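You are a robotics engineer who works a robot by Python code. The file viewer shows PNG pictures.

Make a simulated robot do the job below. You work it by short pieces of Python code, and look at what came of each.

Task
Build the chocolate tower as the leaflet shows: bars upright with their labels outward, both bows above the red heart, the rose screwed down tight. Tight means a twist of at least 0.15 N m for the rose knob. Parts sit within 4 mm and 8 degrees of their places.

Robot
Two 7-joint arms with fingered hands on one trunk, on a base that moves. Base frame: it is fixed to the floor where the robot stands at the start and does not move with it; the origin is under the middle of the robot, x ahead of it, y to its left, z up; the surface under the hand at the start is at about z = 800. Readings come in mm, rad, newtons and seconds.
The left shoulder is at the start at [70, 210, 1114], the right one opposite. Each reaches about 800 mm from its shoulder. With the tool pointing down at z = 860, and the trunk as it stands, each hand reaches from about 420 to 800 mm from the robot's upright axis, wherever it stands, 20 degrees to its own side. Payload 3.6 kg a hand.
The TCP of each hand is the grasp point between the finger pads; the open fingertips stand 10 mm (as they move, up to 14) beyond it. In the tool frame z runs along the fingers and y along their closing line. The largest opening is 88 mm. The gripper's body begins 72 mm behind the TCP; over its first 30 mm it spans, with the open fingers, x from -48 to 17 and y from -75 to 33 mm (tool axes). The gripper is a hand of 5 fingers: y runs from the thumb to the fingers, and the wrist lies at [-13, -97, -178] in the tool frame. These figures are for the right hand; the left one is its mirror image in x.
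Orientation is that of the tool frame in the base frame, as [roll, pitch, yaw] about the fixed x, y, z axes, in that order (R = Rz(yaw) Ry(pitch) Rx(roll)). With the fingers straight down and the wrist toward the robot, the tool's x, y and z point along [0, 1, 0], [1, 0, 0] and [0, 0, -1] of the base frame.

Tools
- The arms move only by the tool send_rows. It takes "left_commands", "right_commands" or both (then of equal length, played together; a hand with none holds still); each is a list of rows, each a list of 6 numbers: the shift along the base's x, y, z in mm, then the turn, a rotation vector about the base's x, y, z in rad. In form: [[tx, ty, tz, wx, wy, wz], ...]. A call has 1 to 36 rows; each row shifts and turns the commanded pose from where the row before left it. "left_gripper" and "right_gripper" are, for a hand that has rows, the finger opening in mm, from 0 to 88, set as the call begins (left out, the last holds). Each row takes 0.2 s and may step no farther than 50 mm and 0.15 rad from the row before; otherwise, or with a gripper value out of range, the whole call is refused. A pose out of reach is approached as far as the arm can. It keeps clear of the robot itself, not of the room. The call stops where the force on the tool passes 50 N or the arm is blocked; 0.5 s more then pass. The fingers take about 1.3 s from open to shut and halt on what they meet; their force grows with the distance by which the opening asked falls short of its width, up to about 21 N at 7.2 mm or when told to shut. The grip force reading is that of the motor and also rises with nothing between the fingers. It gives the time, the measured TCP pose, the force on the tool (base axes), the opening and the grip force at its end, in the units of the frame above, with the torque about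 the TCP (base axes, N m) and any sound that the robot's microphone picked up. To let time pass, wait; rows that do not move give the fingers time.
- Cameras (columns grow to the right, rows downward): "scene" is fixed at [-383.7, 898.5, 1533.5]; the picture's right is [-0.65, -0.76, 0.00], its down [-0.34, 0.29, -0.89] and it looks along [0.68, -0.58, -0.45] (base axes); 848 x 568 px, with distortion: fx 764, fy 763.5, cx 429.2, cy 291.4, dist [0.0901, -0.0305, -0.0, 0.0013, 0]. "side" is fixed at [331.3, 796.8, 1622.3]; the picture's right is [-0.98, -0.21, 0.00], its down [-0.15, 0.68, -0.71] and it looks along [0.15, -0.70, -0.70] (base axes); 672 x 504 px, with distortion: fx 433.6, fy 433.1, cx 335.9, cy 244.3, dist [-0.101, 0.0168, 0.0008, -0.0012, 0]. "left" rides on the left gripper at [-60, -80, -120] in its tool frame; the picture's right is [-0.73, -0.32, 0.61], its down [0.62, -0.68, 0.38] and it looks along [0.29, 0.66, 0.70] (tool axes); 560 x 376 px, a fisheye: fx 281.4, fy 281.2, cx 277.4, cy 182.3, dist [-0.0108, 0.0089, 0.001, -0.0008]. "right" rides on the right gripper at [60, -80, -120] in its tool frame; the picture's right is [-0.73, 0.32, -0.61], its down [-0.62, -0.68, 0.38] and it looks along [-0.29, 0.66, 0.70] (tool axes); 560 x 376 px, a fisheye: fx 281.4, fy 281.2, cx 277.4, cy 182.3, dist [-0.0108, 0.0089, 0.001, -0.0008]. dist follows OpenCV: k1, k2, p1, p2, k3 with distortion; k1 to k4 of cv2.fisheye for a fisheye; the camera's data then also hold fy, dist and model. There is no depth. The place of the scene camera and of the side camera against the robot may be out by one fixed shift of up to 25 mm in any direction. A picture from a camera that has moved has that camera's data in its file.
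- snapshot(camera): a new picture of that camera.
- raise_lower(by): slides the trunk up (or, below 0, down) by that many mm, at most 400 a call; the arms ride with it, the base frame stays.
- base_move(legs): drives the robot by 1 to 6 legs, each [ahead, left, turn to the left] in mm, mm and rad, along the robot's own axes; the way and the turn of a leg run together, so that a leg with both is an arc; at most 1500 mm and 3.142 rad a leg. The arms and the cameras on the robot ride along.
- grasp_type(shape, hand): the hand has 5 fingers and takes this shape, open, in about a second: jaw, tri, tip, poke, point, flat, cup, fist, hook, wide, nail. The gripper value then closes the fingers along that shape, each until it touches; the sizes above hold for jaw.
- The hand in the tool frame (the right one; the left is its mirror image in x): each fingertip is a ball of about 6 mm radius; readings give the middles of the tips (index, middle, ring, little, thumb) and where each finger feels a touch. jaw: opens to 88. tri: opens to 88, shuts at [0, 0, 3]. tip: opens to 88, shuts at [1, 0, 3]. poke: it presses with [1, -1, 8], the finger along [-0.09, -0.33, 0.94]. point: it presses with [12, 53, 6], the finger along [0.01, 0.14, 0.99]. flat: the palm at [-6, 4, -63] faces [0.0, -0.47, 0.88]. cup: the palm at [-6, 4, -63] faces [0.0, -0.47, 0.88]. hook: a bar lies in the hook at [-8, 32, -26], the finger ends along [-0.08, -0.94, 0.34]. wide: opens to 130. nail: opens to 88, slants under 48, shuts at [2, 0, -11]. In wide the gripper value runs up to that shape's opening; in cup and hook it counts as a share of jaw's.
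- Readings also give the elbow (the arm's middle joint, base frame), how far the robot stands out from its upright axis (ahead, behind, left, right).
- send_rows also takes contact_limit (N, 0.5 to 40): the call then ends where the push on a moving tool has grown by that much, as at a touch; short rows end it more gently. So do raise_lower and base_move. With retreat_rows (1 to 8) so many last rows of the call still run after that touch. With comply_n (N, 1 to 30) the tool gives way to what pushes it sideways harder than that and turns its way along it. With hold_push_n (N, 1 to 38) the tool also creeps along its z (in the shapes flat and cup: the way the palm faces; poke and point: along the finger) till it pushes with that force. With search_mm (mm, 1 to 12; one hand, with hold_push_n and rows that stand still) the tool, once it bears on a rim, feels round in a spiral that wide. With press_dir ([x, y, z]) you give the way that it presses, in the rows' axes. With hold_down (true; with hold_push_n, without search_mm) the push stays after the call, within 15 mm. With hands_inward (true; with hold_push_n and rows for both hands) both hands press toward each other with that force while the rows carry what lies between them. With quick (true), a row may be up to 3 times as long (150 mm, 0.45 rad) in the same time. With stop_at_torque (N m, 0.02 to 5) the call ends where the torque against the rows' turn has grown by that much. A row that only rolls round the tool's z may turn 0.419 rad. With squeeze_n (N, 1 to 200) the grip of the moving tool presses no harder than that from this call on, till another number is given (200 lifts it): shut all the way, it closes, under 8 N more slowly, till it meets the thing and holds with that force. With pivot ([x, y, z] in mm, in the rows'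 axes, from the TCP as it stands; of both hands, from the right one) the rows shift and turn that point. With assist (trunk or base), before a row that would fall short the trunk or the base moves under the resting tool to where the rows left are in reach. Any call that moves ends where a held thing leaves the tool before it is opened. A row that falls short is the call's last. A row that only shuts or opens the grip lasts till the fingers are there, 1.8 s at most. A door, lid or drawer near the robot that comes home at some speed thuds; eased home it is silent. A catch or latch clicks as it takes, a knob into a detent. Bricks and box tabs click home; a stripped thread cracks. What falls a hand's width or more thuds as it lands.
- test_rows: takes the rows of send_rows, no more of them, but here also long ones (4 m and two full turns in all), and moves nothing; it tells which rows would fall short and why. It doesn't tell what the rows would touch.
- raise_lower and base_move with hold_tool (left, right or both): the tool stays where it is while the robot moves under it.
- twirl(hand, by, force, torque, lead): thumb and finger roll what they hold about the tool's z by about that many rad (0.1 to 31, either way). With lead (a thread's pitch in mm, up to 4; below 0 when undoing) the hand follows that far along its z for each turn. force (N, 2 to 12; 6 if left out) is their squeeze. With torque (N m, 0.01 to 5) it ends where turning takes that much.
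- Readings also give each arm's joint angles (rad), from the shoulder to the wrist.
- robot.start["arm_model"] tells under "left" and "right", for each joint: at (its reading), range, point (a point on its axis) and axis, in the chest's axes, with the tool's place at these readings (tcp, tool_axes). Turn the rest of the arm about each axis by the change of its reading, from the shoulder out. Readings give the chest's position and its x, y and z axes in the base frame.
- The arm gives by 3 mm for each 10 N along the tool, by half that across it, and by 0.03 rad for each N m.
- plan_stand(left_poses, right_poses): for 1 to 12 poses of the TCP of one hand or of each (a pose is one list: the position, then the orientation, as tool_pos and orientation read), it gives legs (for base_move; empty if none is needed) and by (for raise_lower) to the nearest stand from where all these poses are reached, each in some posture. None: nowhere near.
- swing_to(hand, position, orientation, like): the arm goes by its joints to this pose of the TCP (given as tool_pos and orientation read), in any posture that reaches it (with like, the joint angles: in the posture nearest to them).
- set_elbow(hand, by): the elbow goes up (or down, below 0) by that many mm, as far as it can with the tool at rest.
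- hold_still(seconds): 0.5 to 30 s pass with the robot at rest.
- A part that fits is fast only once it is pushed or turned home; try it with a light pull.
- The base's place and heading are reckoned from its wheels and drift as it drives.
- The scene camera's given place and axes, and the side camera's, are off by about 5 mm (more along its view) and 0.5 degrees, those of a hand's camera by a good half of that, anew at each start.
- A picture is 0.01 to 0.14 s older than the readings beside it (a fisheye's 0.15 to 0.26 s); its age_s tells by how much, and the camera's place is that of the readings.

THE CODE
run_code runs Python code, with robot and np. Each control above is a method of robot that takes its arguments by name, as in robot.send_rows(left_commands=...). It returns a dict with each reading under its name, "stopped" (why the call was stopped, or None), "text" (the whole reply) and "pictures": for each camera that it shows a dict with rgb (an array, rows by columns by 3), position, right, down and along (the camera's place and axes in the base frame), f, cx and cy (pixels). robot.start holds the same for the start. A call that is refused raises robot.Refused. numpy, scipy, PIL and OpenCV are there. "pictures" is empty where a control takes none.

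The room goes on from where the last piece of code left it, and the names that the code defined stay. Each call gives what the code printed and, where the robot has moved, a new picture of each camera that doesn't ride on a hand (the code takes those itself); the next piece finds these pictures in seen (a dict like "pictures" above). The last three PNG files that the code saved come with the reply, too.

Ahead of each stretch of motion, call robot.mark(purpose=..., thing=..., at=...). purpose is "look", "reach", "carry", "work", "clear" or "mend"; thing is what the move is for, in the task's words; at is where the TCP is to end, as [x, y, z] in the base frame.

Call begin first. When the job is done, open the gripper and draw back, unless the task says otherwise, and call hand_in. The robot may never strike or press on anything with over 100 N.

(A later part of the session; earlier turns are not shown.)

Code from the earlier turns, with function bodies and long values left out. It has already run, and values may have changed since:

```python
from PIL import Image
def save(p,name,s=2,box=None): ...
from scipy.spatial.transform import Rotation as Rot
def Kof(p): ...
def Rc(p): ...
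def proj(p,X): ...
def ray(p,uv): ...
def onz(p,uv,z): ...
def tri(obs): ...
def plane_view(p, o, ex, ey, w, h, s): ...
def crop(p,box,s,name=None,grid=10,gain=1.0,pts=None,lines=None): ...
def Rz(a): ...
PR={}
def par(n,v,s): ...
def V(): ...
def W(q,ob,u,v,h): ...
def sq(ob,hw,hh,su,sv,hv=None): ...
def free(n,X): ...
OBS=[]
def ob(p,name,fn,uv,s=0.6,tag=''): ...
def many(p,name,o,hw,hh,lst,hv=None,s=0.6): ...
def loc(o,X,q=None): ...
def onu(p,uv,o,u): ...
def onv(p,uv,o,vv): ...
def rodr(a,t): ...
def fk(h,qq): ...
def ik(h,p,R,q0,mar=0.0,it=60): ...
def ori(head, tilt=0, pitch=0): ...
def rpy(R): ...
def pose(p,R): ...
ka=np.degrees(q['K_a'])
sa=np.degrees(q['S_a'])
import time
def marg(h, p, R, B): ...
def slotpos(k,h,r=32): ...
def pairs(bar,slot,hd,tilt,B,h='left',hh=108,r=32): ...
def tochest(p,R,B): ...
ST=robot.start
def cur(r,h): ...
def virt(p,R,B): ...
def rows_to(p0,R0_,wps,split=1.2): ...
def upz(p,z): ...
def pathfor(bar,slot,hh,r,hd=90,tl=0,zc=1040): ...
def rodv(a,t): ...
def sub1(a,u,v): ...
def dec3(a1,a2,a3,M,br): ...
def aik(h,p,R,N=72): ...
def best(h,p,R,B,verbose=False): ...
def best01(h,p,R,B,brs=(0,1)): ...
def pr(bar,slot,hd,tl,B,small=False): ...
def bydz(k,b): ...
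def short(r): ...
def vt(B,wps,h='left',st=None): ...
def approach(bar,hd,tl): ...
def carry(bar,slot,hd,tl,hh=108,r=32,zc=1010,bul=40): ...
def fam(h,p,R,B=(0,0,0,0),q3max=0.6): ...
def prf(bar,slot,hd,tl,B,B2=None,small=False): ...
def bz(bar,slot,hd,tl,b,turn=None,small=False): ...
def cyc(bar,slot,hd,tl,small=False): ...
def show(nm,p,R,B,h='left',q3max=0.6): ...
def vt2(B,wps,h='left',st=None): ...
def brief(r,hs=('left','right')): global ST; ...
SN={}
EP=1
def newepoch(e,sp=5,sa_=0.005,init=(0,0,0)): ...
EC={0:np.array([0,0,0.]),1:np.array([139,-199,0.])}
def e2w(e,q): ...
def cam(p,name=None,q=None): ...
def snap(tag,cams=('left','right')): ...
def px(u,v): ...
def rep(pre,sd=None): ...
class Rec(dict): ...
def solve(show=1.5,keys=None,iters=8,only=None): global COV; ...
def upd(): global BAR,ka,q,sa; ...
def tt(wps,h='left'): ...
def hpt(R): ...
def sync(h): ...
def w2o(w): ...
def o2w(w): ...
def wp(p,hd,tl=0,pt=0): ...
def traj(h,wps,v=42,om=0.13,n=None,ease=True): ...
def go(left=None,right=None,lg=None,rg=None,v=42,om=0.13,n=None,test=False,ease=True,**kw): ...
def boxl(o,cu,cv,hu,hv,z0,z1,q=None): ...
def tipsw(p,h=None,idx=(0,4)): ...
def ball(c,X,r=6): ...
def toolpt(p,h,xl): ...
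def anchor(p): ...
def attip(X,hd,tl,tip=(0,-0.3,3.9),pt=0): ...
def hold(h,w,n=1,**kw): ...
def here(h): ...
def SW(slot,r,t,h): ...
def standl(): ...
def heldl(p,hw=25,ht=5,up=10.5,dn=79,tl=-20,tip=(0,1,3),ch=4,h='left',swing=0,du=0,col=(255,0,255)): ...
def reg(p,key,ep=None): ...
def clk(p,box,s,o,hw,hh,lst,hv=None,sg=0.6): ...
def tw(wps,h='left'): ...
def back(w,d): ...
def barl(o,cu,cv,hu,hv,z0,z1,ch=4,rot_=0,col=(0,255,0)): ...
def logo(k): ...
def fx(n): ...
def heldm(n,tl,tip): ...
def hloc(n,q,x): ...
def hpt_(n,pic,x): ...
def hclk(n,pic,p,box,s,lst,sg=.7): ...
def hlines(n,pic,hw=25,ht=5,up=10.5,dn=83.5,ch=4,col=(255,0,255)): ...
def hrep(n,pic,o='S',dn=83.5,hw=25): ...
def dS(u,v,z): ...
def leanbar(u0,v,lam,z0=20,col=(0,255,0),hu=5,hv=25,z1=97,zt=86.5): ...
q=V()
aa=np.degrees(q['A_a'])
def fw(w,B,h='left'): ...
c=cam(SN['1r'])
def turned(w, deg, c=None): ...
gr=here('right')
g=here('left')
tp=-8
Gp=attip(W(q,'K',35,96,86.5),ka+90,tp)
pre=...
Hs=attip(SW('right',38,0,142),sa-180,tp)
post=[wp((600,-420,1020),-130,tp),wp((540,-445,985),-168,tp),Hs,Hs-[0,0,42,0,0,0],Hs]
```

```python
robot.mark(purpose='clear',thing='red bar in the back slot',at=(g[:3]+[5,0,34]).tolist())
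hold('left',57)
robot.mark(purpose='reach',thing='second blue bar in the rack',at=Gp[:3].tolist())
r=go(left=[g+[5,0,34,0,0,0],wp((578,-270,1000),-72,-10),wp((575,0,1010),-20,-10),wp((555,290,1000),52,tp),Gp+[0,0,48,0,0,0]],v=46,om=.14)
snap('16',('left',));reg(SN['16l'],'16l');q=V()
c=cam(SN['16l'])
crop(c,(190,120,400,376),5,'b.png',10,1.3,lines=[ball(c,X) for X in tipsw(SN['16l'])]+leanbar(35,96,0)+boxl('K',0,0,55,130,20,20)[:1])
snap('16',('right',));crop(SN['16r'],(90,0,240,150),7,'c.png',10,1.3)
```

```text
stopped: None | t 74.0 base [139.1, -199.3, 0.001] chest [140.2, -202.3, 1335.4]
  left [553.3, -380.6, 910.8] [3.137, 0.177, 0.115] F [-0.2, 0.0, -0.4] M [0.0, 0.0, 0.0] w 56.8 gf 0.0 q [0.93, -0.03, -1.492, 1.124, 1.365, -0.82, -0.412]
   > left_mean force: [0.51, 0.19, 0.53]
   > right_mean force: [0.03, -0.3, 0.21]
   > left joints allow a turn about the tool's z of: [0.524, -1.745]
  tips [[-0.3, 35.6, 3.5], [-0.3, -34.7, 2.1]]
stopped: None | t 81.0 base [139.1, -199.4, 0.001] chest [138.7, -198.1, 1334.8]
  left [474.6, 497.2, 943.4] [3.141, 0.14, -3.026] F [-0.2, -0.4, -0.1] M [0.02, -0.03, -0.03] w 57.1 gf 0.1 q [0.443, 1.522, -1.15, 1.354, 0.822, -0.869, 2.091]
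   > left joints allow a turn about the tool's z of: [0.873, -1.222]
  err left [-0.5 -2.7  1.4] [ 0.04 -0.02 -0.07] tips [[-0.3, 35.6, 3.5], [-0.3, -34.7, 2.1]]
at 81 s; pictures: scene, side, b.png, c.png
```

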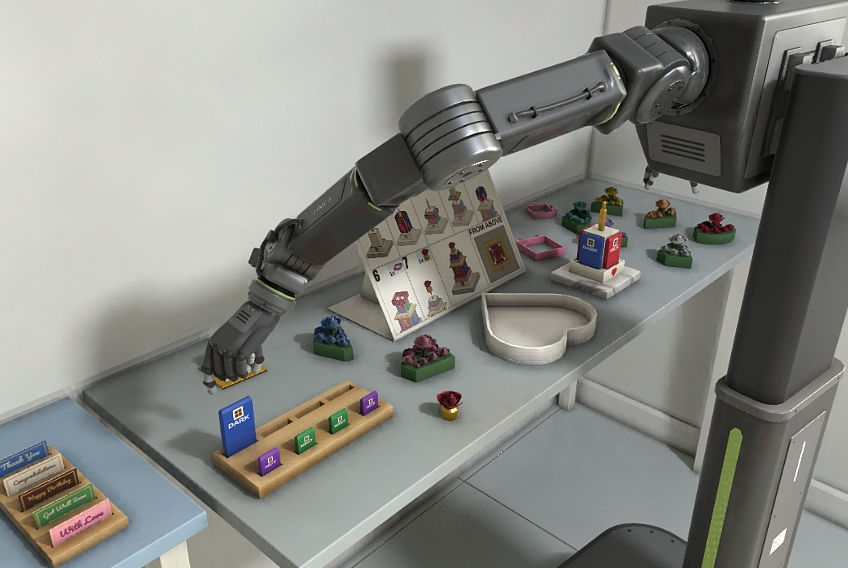

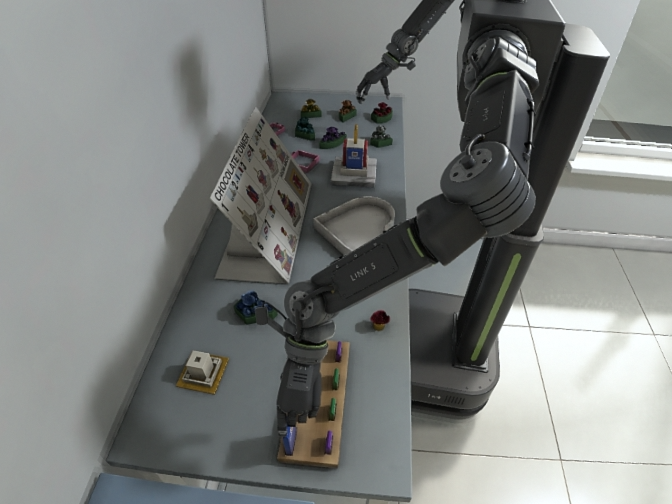

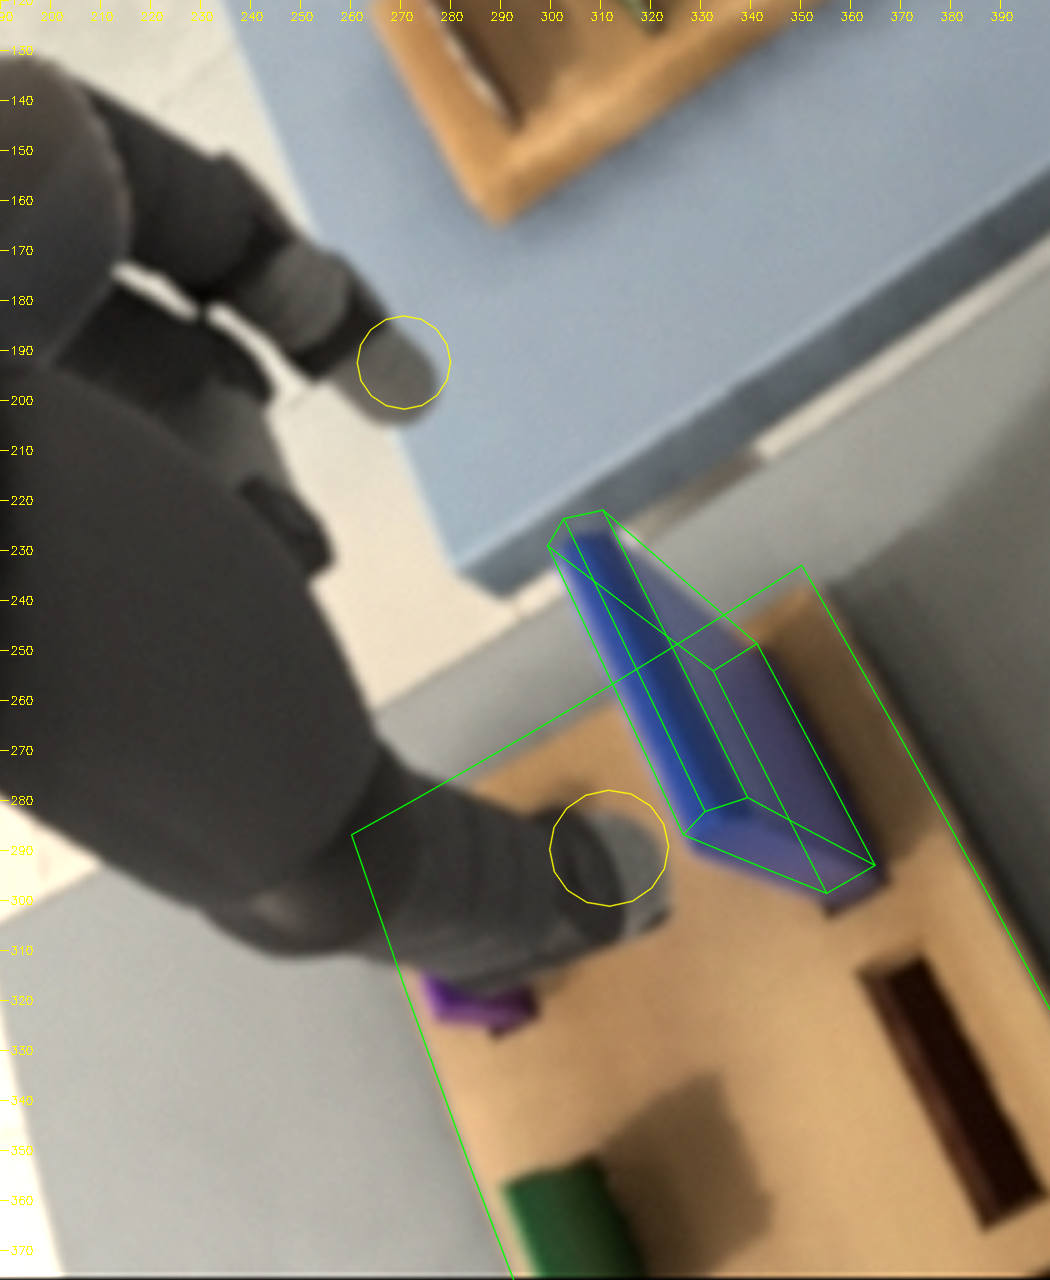

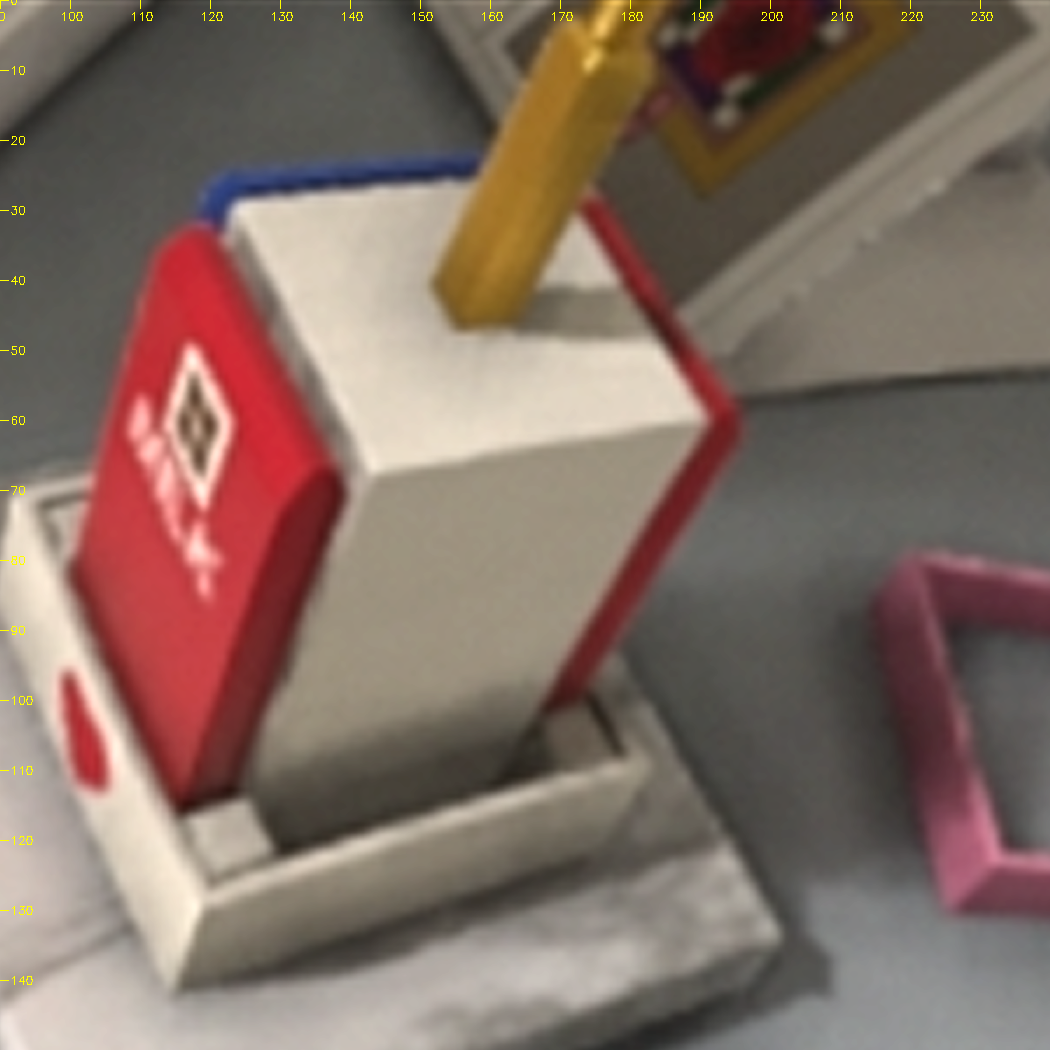

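```python
p=SN['16l'];bx=(190,120)
for i in range(3): PR[f'16l_p{i}'][2]=1.5
def kp(p,box,s,o,lst,sg=.8):
    for x,u,v in lst: ob(p,p['name'],(lambda q,x=x:W(q,o,*x)),(u/s+box[0],v/s+box[1]),sg,f'{o} {x}')
clk(p,bx,5,'K','hu','h',[(1,1,813,582)],'hv',1)
kp(p,bx,5,'K',[((40,121,93),612,533),((40,71,93),752,815),((30,71,93),690,852),((41.3,59,20),922,953),((28.7,59,20),856,970),((28.7,5,20),985,1232)],1)
sd=solve();upd();rep(('16l','left_p'),sd)
anchor(p)
G=attip(W(q,'K',35,95.5,86.3),ka+90,tp,tip=(0,0,3.1))
r=go(left=[G+[0,0,22,0,0,0],G],v=12,contact_limit=4)
assert not r['stopped']
snap('17',('left',));reg(SN['17l'],'17l');q=V();c=cam(SN['17l'])
crop(c,(220,150,380,350),5,'a.png',10,1.4,lines=[ball(c,X) for X in tipsw(SN['17l'])]+leanbar(35,96,0))
```

```text
resid 0r right S pl ph -1 1 [3.  0.9]
  resid 10l left S w ph -1 1 [ 1.6 -1.7]
  resid 16l K (41.3, 59, 20) [-0.9 -3.8]
{'left_p0': (-0.3, 0.5), 'left_p1': (-2.2, 0.5), 'left_p2': (-0.6, 0.7), '16l_p0': (0.1, 0.9), '16l_r0': (-0.0009, 0.0017), '16l_p1': (2.0, 0.9), '16l_r1': (0.0007, 0.0017), '16l_p2': (0.8, 1.2), '16l_r2': (0.0002, 0.0017)}
anchor shift [-0.39 -0.46  2.3  -0.09 -0.02 -0.1 ]
stopped: None | t 83.7 base [139.1, -199.3, 0.001] chest [139.6, -198.4, 1337.0]
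  left [476.0, 496.1, 890.5] [-3.14, 0.14, -3.025] F [-0.1, 0.0, -0.9] M [0.04, -0.01, 0.04] w 57.1 gf 0.0 q [0.476, 1.381, -1.246, 1.187, 0.771, -0.792, 2.128]
   > left joints allow a turn about the tool's z of: [0.698, -1.047]
  err left [ 0.6 -2.4 -2.4] [-0.09 -0.03 -0.02] tips [[-0.3, 35.6, 3.5], [-0.3, -34.7, 2.1]]
at 84 s; pictures: scene, side, a.png
```

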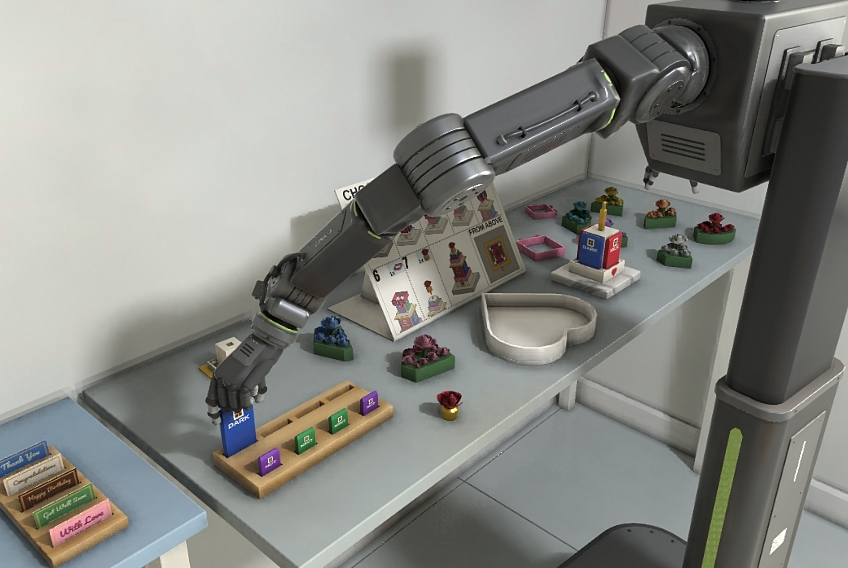

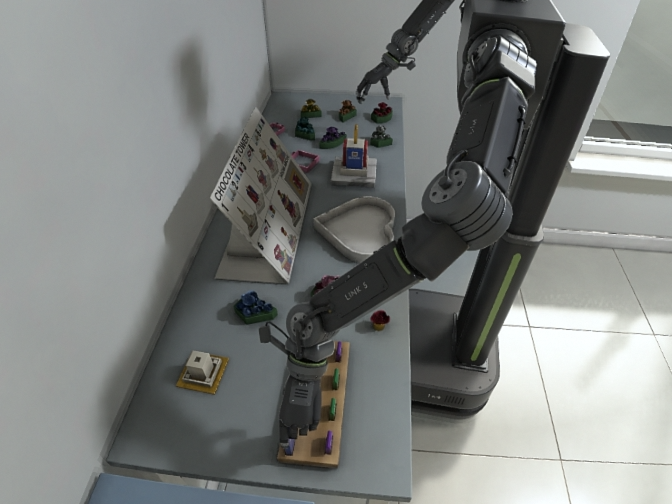

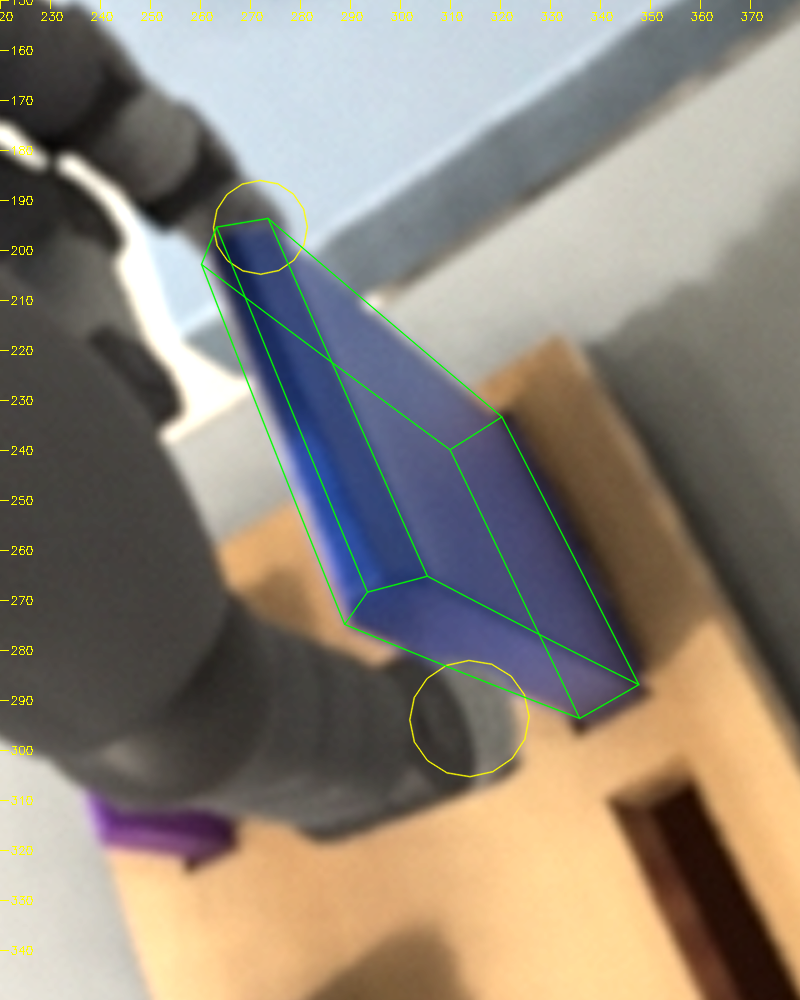

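```python
OBS[:]=[o for o in OBS if o[0] is not SN['16l']]
_snap=snap
def snap(tag,cams=('left','right')):
    global ST
    time.sleep(0.6)
    for c in cams:
        r=robot.snapshot(camera=c)
        if 'left_tool_pos' in r: ST={**ST,**{k:v for k,v in r.items() if k!='pictures'}}
        p=dict(r['pictures'][c]);p['name']=c;p['ep']=EP
        p['st']={k:v for k,v in ST.items() if k not in('pictures','text','arm_model')};k=tag+(c[0] if c!='side' else 'd');SN[k]=p
        if c in('left','right'):
            reg(p,k)
            # tool pose that belongs to this picture
            Rt=Rc(p).T@CAMR[c]; p['st'][c+'_orientation']=rpy(Rt).tolist(); p['st'][c+'_tool_pos']=(p['position']-Rt@CAMP[c]).tolist()
            print('  pic',k,'vs last reading',(np.array(p['st'][c+'_tool_pos'])-ST[c+'_tool_pos']).round(1))
    globals()['q']=V()
CAMR={};CAMP={}
for h,ks in(('left',['1l','2l','3l','5l','7l','10l','12l','14l','17l']),('right',['1r','2r','5r','10r','14r'])):
    A_=[(Rc(SN[k])@cur(SN[k]['st'],h)[1],(SN[k]['position']-cur(SN[k]['st'],h)[0])@cur(SN[k]['st'],h)[1]) for k in ks]
    print(h,np.array([a[1] for a in A_]).round(1).tolist())
    CAMR[h]=Rot.from_matrix([a[0] for a in A_]).mean().as_matrix();CAMP[h]=np.mean([a[1] for a in A_],0)
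print(robot.snapshot(camera='left').keys())
```

```text
left [[-59.5, -80.0, -120.2], [-60.9, -79.5, -119.8], [-59.9, -78.4, -121.3], [-60.5, -80.2, -120.5], [-60.1, -80.4, -120.4], [-58.9, -79.4, -121.7], [-59.6, -80.9, -120.9], [-58.3, -78.3, -121.6], [-59.1, -79.0, -121.0]]
right [[57.6, -79.8, -119.9], [59.5, -79.7, -119.4], [59.3, -79.9, -120.7], [59.5, -79.2, -120.3], [61.7, -79.1, -121.1]]
dict_keys(['stopped', 'text', 'taken', 'pictures'])
at 84 s; pictures: none, as the robot has not moved
```

```python
CAMP={'left':np.array([-60,-80,-120.]),'right':np.array([60,-80,-120.])}
OBS[:]=[o for o in OBS if o[5]!='index tip']
for k,uv in(('2l',(270.4,196.8)),('7l',(270,193.2))):
    p=SN[k];Rt=Rc(p).T@CAMR['left'];p['st']['left_orientation']=rpy(Rt).tolist();p['st']['left_tool_pos']=(p['position']-Rt@CAMP['left']).tolist()
    ob(p,'left',toolpt(p,'left',p['st']['left_fingertips'][0]),uv,2,'index tip')
G2=here('left');G2[:3]+=Rz(q['K_a'])@np.array([0,1.8,0.8])
r=go(left=[G2],n=5,lg=0,squeeze_n=14)
assert r['left_gripper_width']>38 and r['left_gripper_force']>10
g=here('left')
robot.mark(purpose='carry',thing='blue bar to the right slot of the stand',at=SW('right',33,0,105).tolist())
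r=go(left=[g+[0,0,30,0,0,0],g+[10,-30,95,-3,0,0],wp((520,300,1015),50,tp),wp((518,86,1030),-25,tp)],v=42,om=.135)
b0=np.array(r['robot x, y, heading'])
r=robot.base_move(legs=[[0,0,-np.radians(60)]]);brief(r)
EP=2;EC[2]=np.array([139,-199,0.]);newepoch(2,6,0.02)
sync('left');sync('right')
snap('18',('left',))
c=cam(SN['18l']);save(SN['18l'],'a.png',2)
crop(c,(235,100,520,376),4.5,'b.png',10,1.2,lines=standl())
```

```text
stopped: None | t 85.8 base [139.1, -199.4, 0.001] chest [139.7, -198.3, 1337.0]
  left [474.1, 498.7, 890.6] [3.141, 0.14, -3.026] F [-0.1, -0.1, 0.8] M [0.0, 0.03, -0.03] w 43.0 gf 14.2 q [0.475, 1.381, -1.246, 1.183, 0.775, -0.787, 2.124]
   > left_touch: [[0.9, 23.1, 3.0], -, -, -, [0.5, -25.8, 1.9]]
   > left joints allow a turn about the tool's z of: [0.698, -1.047]
  err left [-1.1 -1.6 -3.1] [ 0.04 -0.02 -0.06] tips [[0.8, 27.0, 3.6], [-0.6, -30.7, 2.7]]
stopped: None | t 91.1 base [139.1, -199.4, 0.001] chest [140.0, -199.0, 1334.6]
  left [517.2, 83.3, 1027.7] [-3.137, 0.137, 1.133] F [-0.1, -0.6, 0.0] M [-0.03, 0.02, 0.04] w 42.8 gf 13.4 q [0.443, 1.574, -0.949, 2.257, 1.089, -0.536, 0.456]
   > left_touch: [[-0.4, 24.3, 3.5], -, -, -, [0.3, -26.6, 2.8]]
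   > left joints allow a turn about the tool's z of: [0.0, -0.873]
  err left [-0.8 -2.7 -2.3] [ 0.25  0.17 -0.12] tips [[0.8, 27.0, 3.6], [-0.6, -30.7, 2.7]]
stopped: None | t 94.2 base [137.3, -199.7, -1.029] chest [137.7, -201.1, 1334.7]
  left [575.2, -379.5, 1027.1] [-3.137, 0.139, 0.102] F [0.8, 0.0, -1.2] M [-0.02, 0.01, 0.0] w 42.4 gf 13.9 q [0.443, 1.576, -0.949, 2.257, 1.089, -0.536, 0.454]
  right [-12.0, -702.5, 976.5] [-3.139, 0.004, 1.06] F [-0.1, 0.4, 0.7] M [-0.02, -0.04, -0.01] w 87.9 gf 0.1 q [-0.19, 1.801, -0.675, 2.049, -1.916, 0.054, -3.019]
   > left_touch: [[0.9, 24.4, 3.6], -, -, -, [0.1, -26.2, 3.3]]
  pic 18l vs last reading [ 1.3 -1.4  0.7]
at 94 s; pictures: scene, side, a.png, b.png
```

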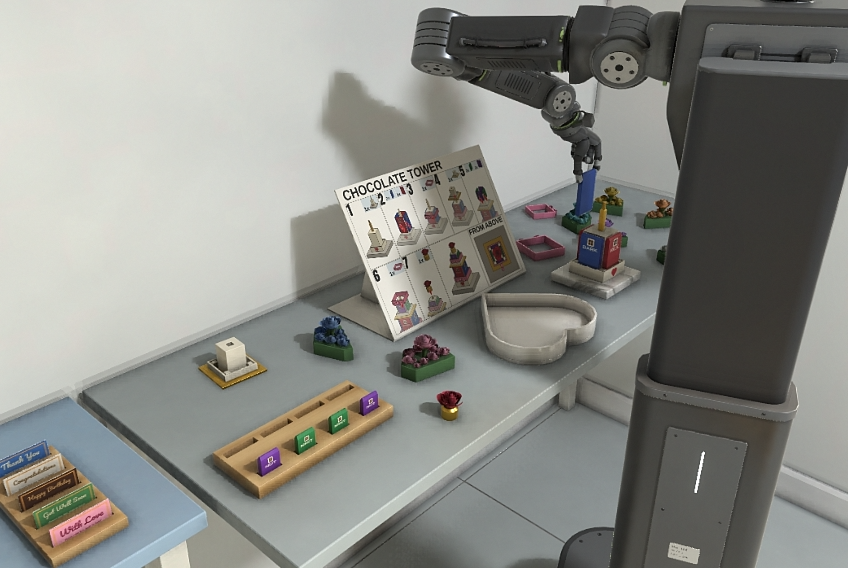

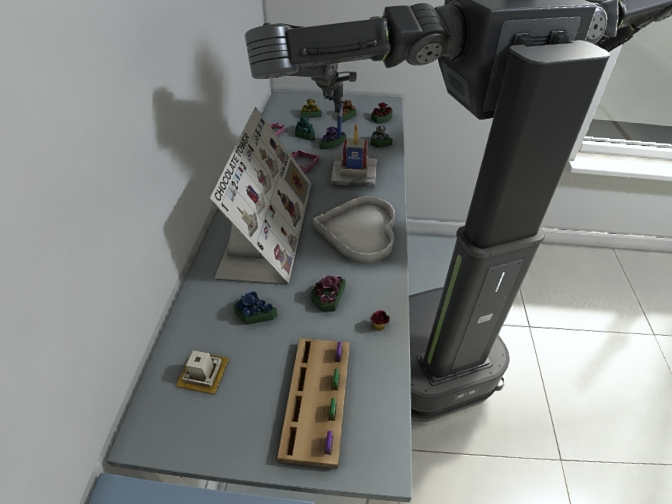

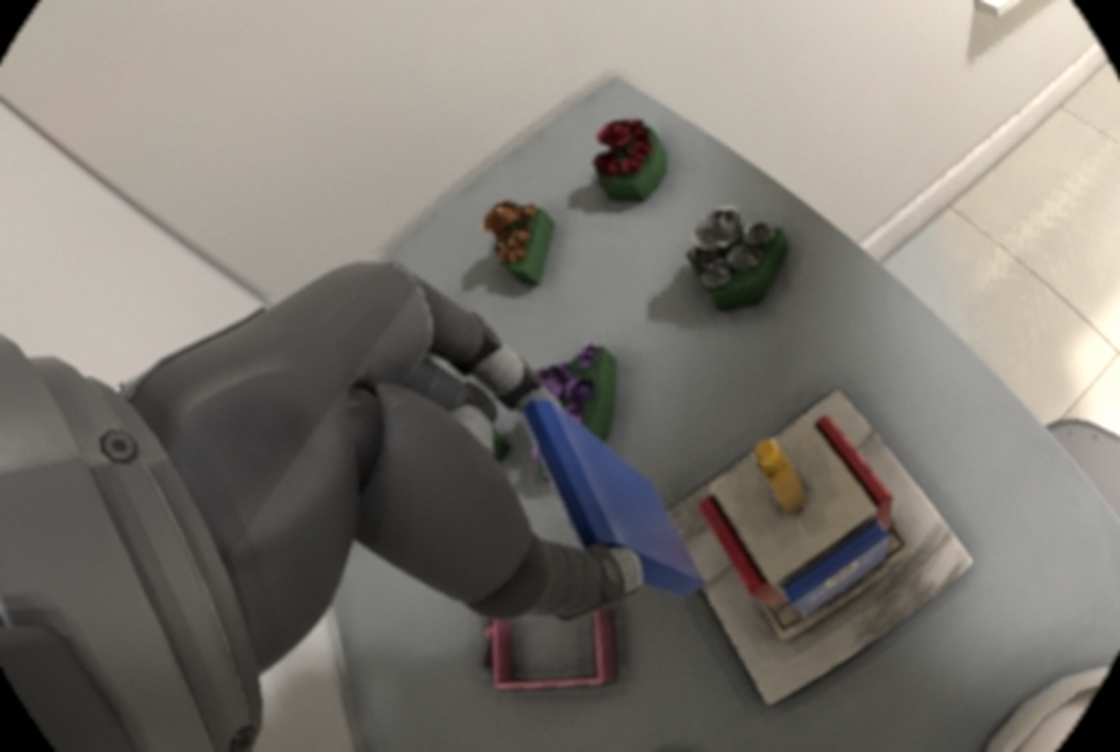

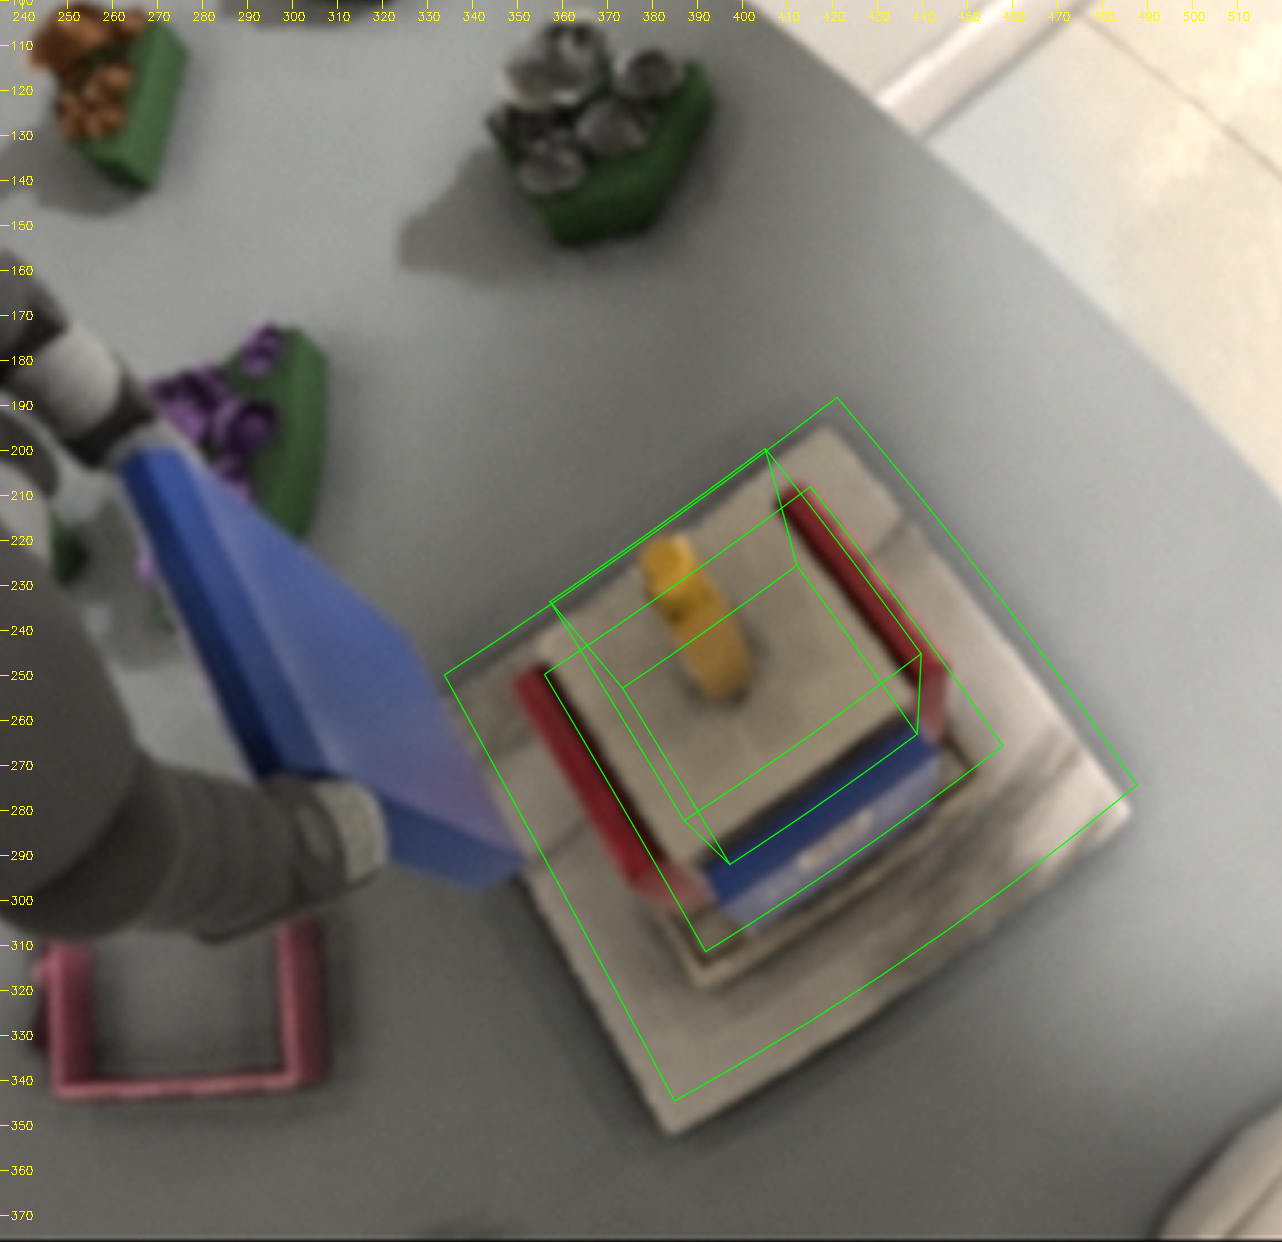

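```python
p=SN['18l'];bx=(235,100);tipc=(0,-1,3)
clk(p,bx,4.5,'S','pl','ph',[(-1,-1,828,422),(-1,1,1135,812),(1,1,672,1138)],sg=.7)
clk(p,bx,4.5,'S','c','ch',[(1,-1,535,642),(1,1,680,868),(-1,1,912,698)],sg=.8);clk(p,bx,4.5,'S','wi','wh',[(1,1,705,968)]);clk(p,bx,4.5,'S','r','tip',[(0,0,664,558)])
clk(p,bx,4.5,'A','w','h',[(1,1,52,1100),(-1,1,300,1090)],sg=.8)
heldm('h4',tp,tipc)
hclk('h4',p,p,bx,4.5,[((0,25,-10.5),135,450),((-5,25,-6.5),178,448),((-5,25,79.5),410,635),((-5,-25,79.5),527,858),((5,-25,79.5),478,890)],.8)
sd=solve();upd();rep(('e2','18l','left_'),sd);print({k:round(v,3) for k,v in q.items() if k.startswith('h4')})
anchor(p)
H=attip(SW('right',38,0,142),sa-180,tp,[q['h4p0'],q['h4p1'],q['h4p2']])
r=go(left=[wp((585,-425,1015),-130,tp),wp((542,-442,980),-167,tp),H],v=30,om=.135)
snap('19',('left',));p=SN['19l'];c=cam(p);Ls=hlines('h4',p)
crop(c,(235,130,470,376),5,'a.png',10,1.3);crop(c,(235,130,470,376),5,'b.png',10,1.3,lines=standl()+Ls)
```

```text
resid 0r right S pl ph -1 1 [2.9 1. ]
  resid 10l left S w ph -1 1 [ 1.6 -1.7]
{'left_p0': (-0.3, 0.5), 'left_r0': (-0.0006, 0.0017), 'left_p1': (-2.2, 0.5), 'left_r1': (0.001, 0.0016), 'left_p2': (-1.1, 0.7), 'left_r2': (0.0008, 0.0016), 'e2x': (-1.5, 1.4), 'e2y': (-0.3, 1.9), 'e2a': (-0.019, 0.0038), '18l_p0': (-0.0, 1.0), '18l_r0': (-0.0, 0.0017), '18l_p1': (-0.0, 1.0), '18l_r1': (-0.0004, 0.0016), '18l_p2': (-0.6, 0.8), '18l_r2': (0.0001, 0.0017)}
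{'h4p0': -0.029, 'h4r0': -0.015, 'h4p1': -0.572, 'h4r1': 0.004, 'h4p2': 3.068, 'h4r2': -0.001}
anchor shift [ 1.18 -1.39  0.1  -0.15  0.07 -0.09]
stopped: None | t 97.6 base [137.3, -199.7, -1.029] chest [137.7, -201.9, 1335.5]
  left [530.2, -417.4, 949.2] [-3.141, 0.144, -1.431] F [-1.0, 0.1, -0.6] M [0.0, 0.02, -0.03] w 41.9 gf 13.9 q [0.885, 0.97, -1.311, 1.632, 1.855, -1.299, -1.456]
   > left_touch: [[1.0, 24.0, 3.1], -, -, -, [1.3, -25.8, 2.0]]
   > left joints allow a turn about the tool's z of: [2.094, -2.094]
  err left [-0.   0.4  0.5] [0.25 0.   0.19] tips [[0.7, 27.6, 2.6], [0.0, -28.9, 3.4]]
  pic 19l vs last reading [-1.3 -0.7 -0.2]
at 98 s; pictures: scene, side, a.png, b.png
```

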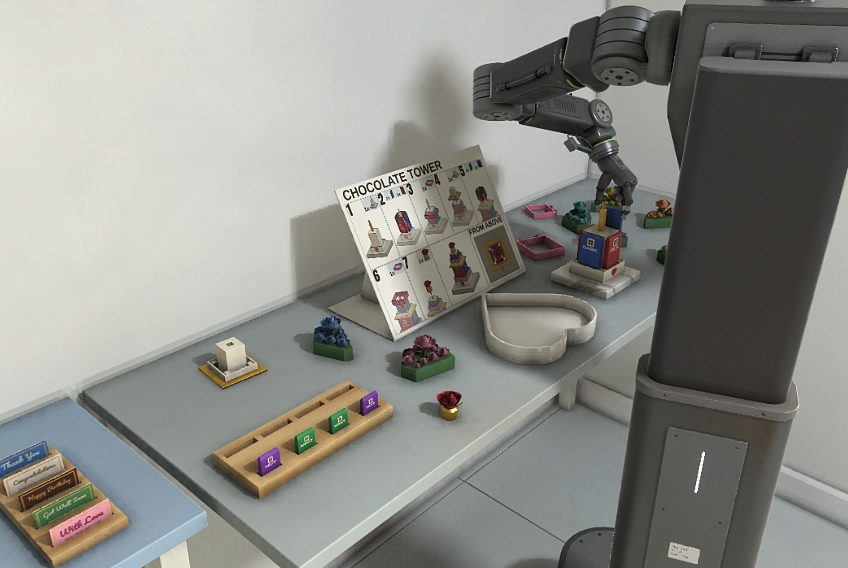

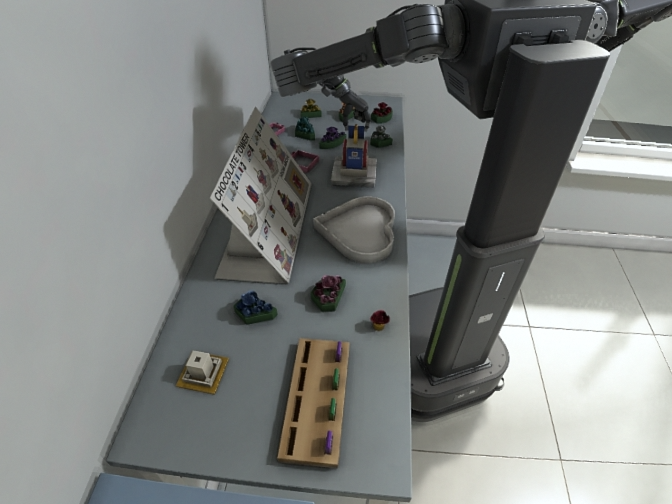

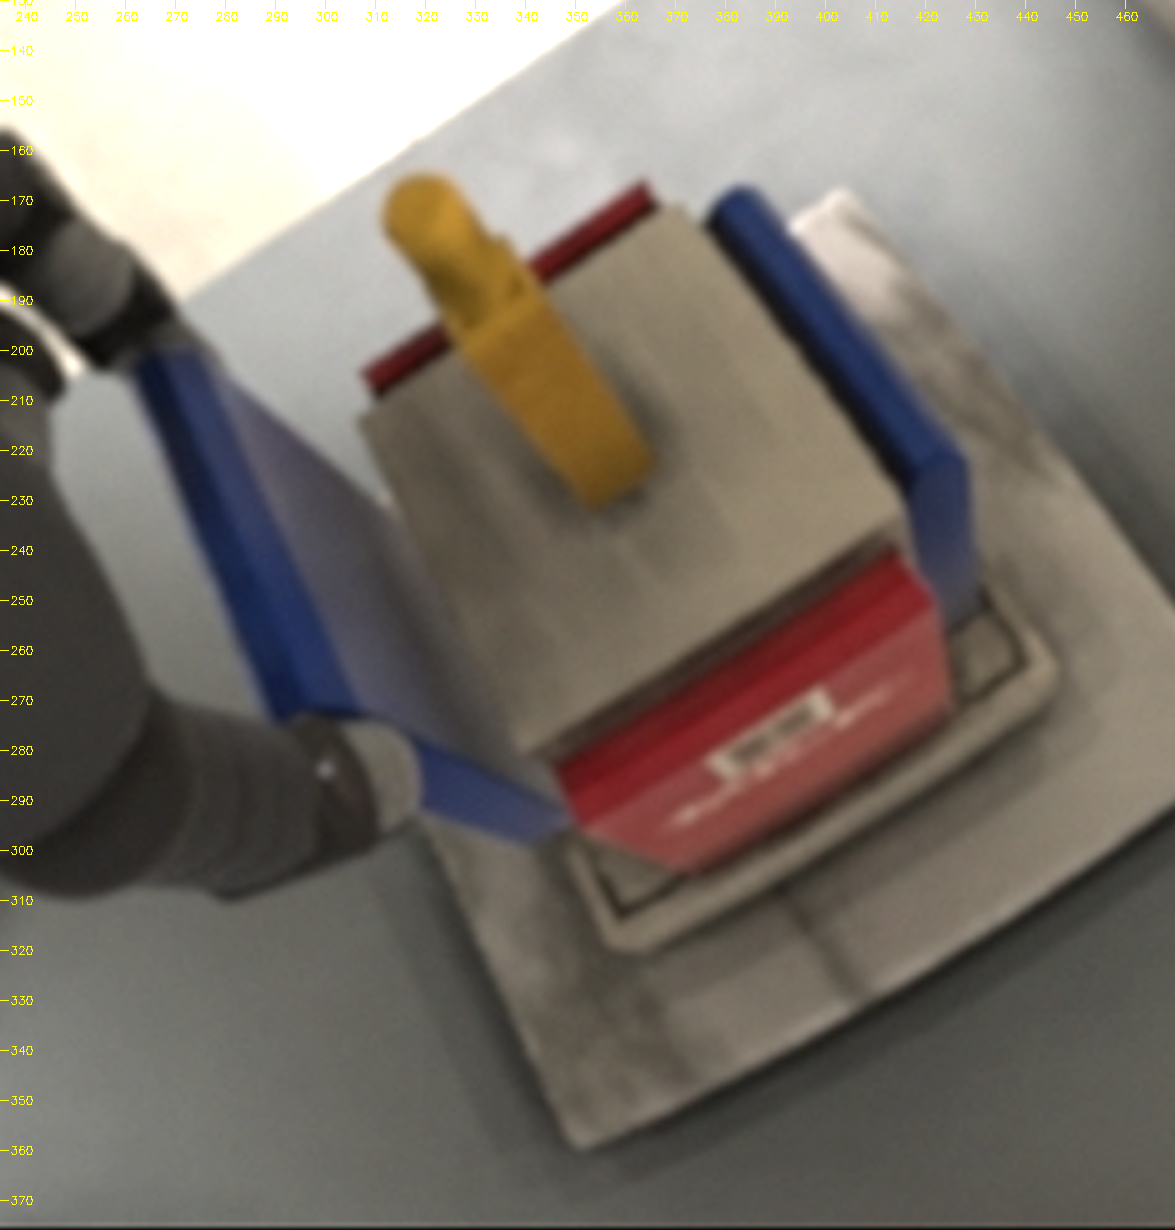

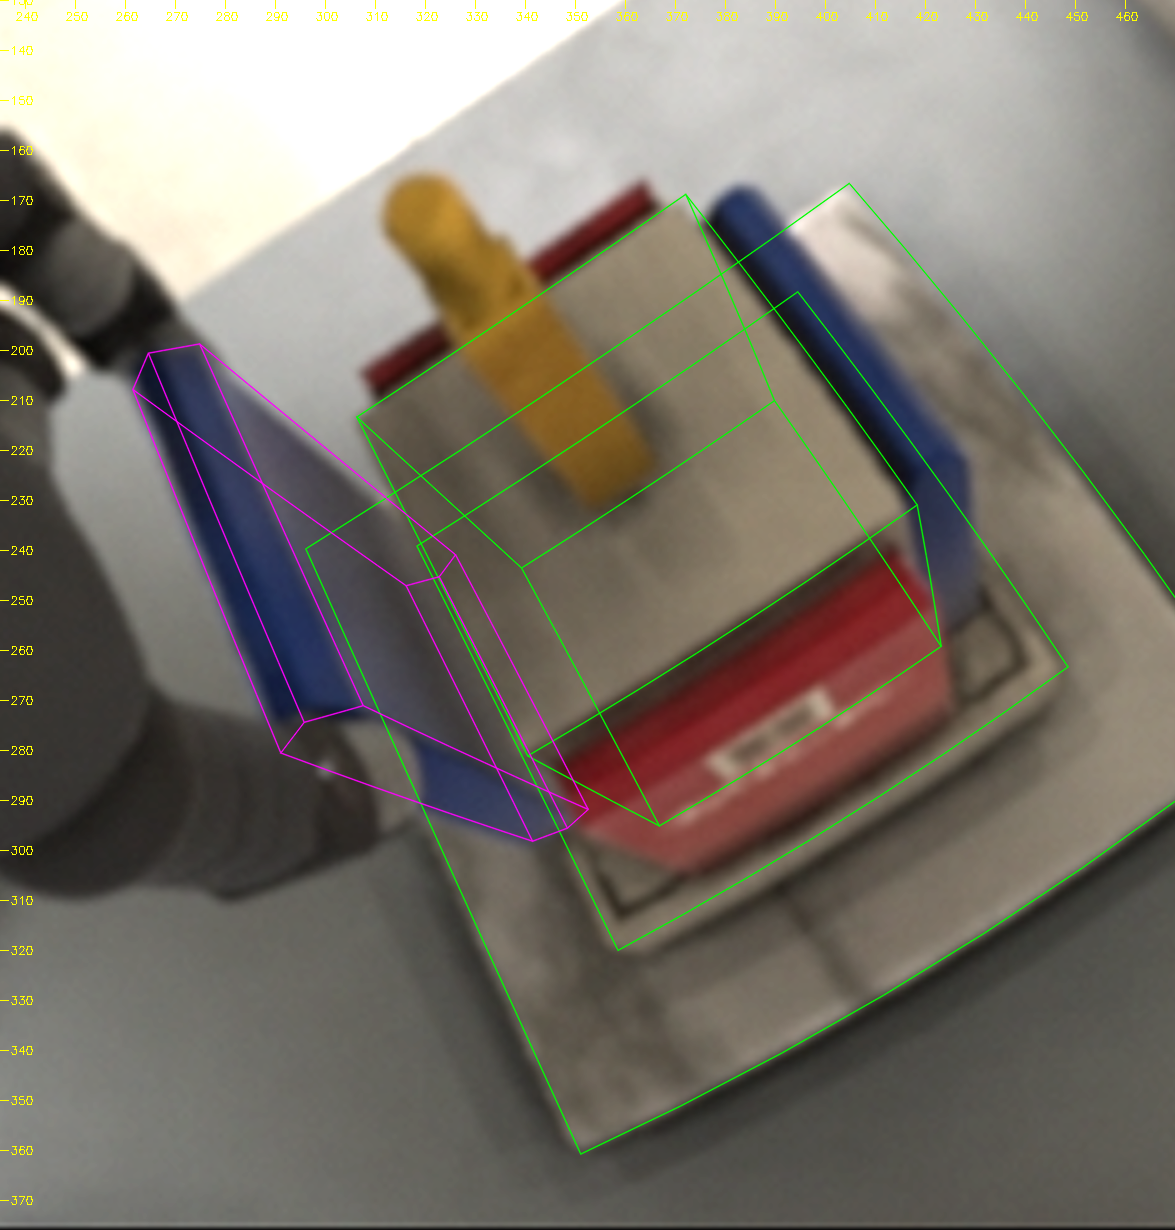

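```python
bx=(235,130)
clk(p,bx,5,'S','c','ch',[(-1,-1,357,420),(-1,1,680,200),(1,1,908,510),(1,-1,525,755)],sg=.8)
clk(p,bx,5,'S','pl','ph',[(1,-1,578,1152),(-1,1,843,186)],sg=.7);clk(p,bx,5,'S','wi','wh',[(1,-1,622,917),(1,1,1027,664)],sg=.5);clk(p,bx,5,'S','r','tip',[(0,0,422,210)])
clk(p,bx,5,'S','r','ch',[(1,-1,594,510),(1,1,657,466)])
hclk('h4',p,p,bx,5,[((5,-25,79.5),528,845)],.8)
sd=solve();upd();rep(('e2','19l','left_p'),sd);hrep('h4',p)
D19=fx('side');Ls=hlines('h4',p);crop(cam(D19),(335,110,380,170),14,'a.png',10,1.4,lines=Ls)
```

```text
resid 0r right S pl ph -1 1 [2.9 1. ]
  resid 10l left S w ph -1 1 [ 1.6 -1.7]
{'left_p0': (-0.2, 0.5), 'left_p1': (-2.3, 0.5), 'left_p2': (-1.2, 0.7), 'e2x': (-1.0, 1.1), 'e2y': (0.1, 1.5), 'e2a': (-0.0188, 0.003), '19l_p0': (0.3, 0.8), '19l_r0': (0.0003, 0.0016), '19l_p1': (0.3, 0.8), '19l_r1': (-0.0007, 0.0016), '19l_p2': (1.7, 0.6), '19l_r2': (0.0002, 0.0016)}
tip [ -0.2 -37.3 144.2] bot [ -1.3 -37.4  60.7] bot+ [-26.3 -37.4  61. ] bot- [ 23.6 -37.4  60.4]
at 98 s; pictures: a.png
```

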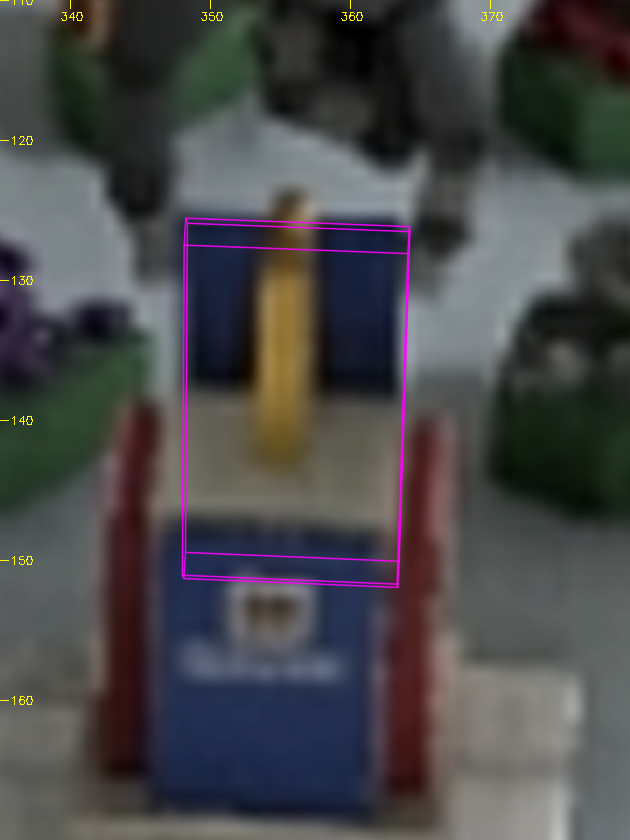

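```python
anchor(p);g=here('left')
r=go(left=[g+dS(1.1,4.3,-7),g+dS(1.1,4.3,-22),g+dS(0.7,4.5,-44)],v=4,contact_limit=3)
snap('20',('left',))
hrep('h4',SN['20l'])
crop(SN['20l'],(215,100,500,376),4,'a.png',10,1.3)
```

```text
anchor shift [-0.88  0.09  1.87  0.08 -0.24  0.02]
stopped: stopped in row 14 (left hand): the force on the tool changed by as much as was asked; the commanded pose now lies on the row's line, as far along as the tool got | t 101.1 base [137.3, -199.7, -1.029] chest [138.3, -201.8, 1334.0]
  left [529.1, -413.3, 908.2] [-3.141, 0.144, -1.431] F [-0.2, 0.0, 0.7] M [0.02, 0.02, 0.0] w 41.9 gf 13.8 q [0.885, 0.934, -1.414, 1.545, 1.871, -1.215, -1.538]
   > left_touch: [[1.3, 24.2, 3.1], -, -, -, [1.3, -26.6, 2.9]]
   > left joints allow a turn about the tool's z of: [2.094, -2.269]
   > stopped in row 14 (left hand): the force on the tool changed by as much as was asked; the commanded pose now lies on the row's line, as far along as the tool got
  pic 20l vs last reading [-0.5  0.6  1.1]
tip [ -0.3 -32.2 102.9] bot [ -1.6 -32.2  19.4] bot+ [-26.6 -32.2  19.8] bot- [ 23.4 -32.1  19. ]
at 101 s; pictures: scene, side, a.png
```

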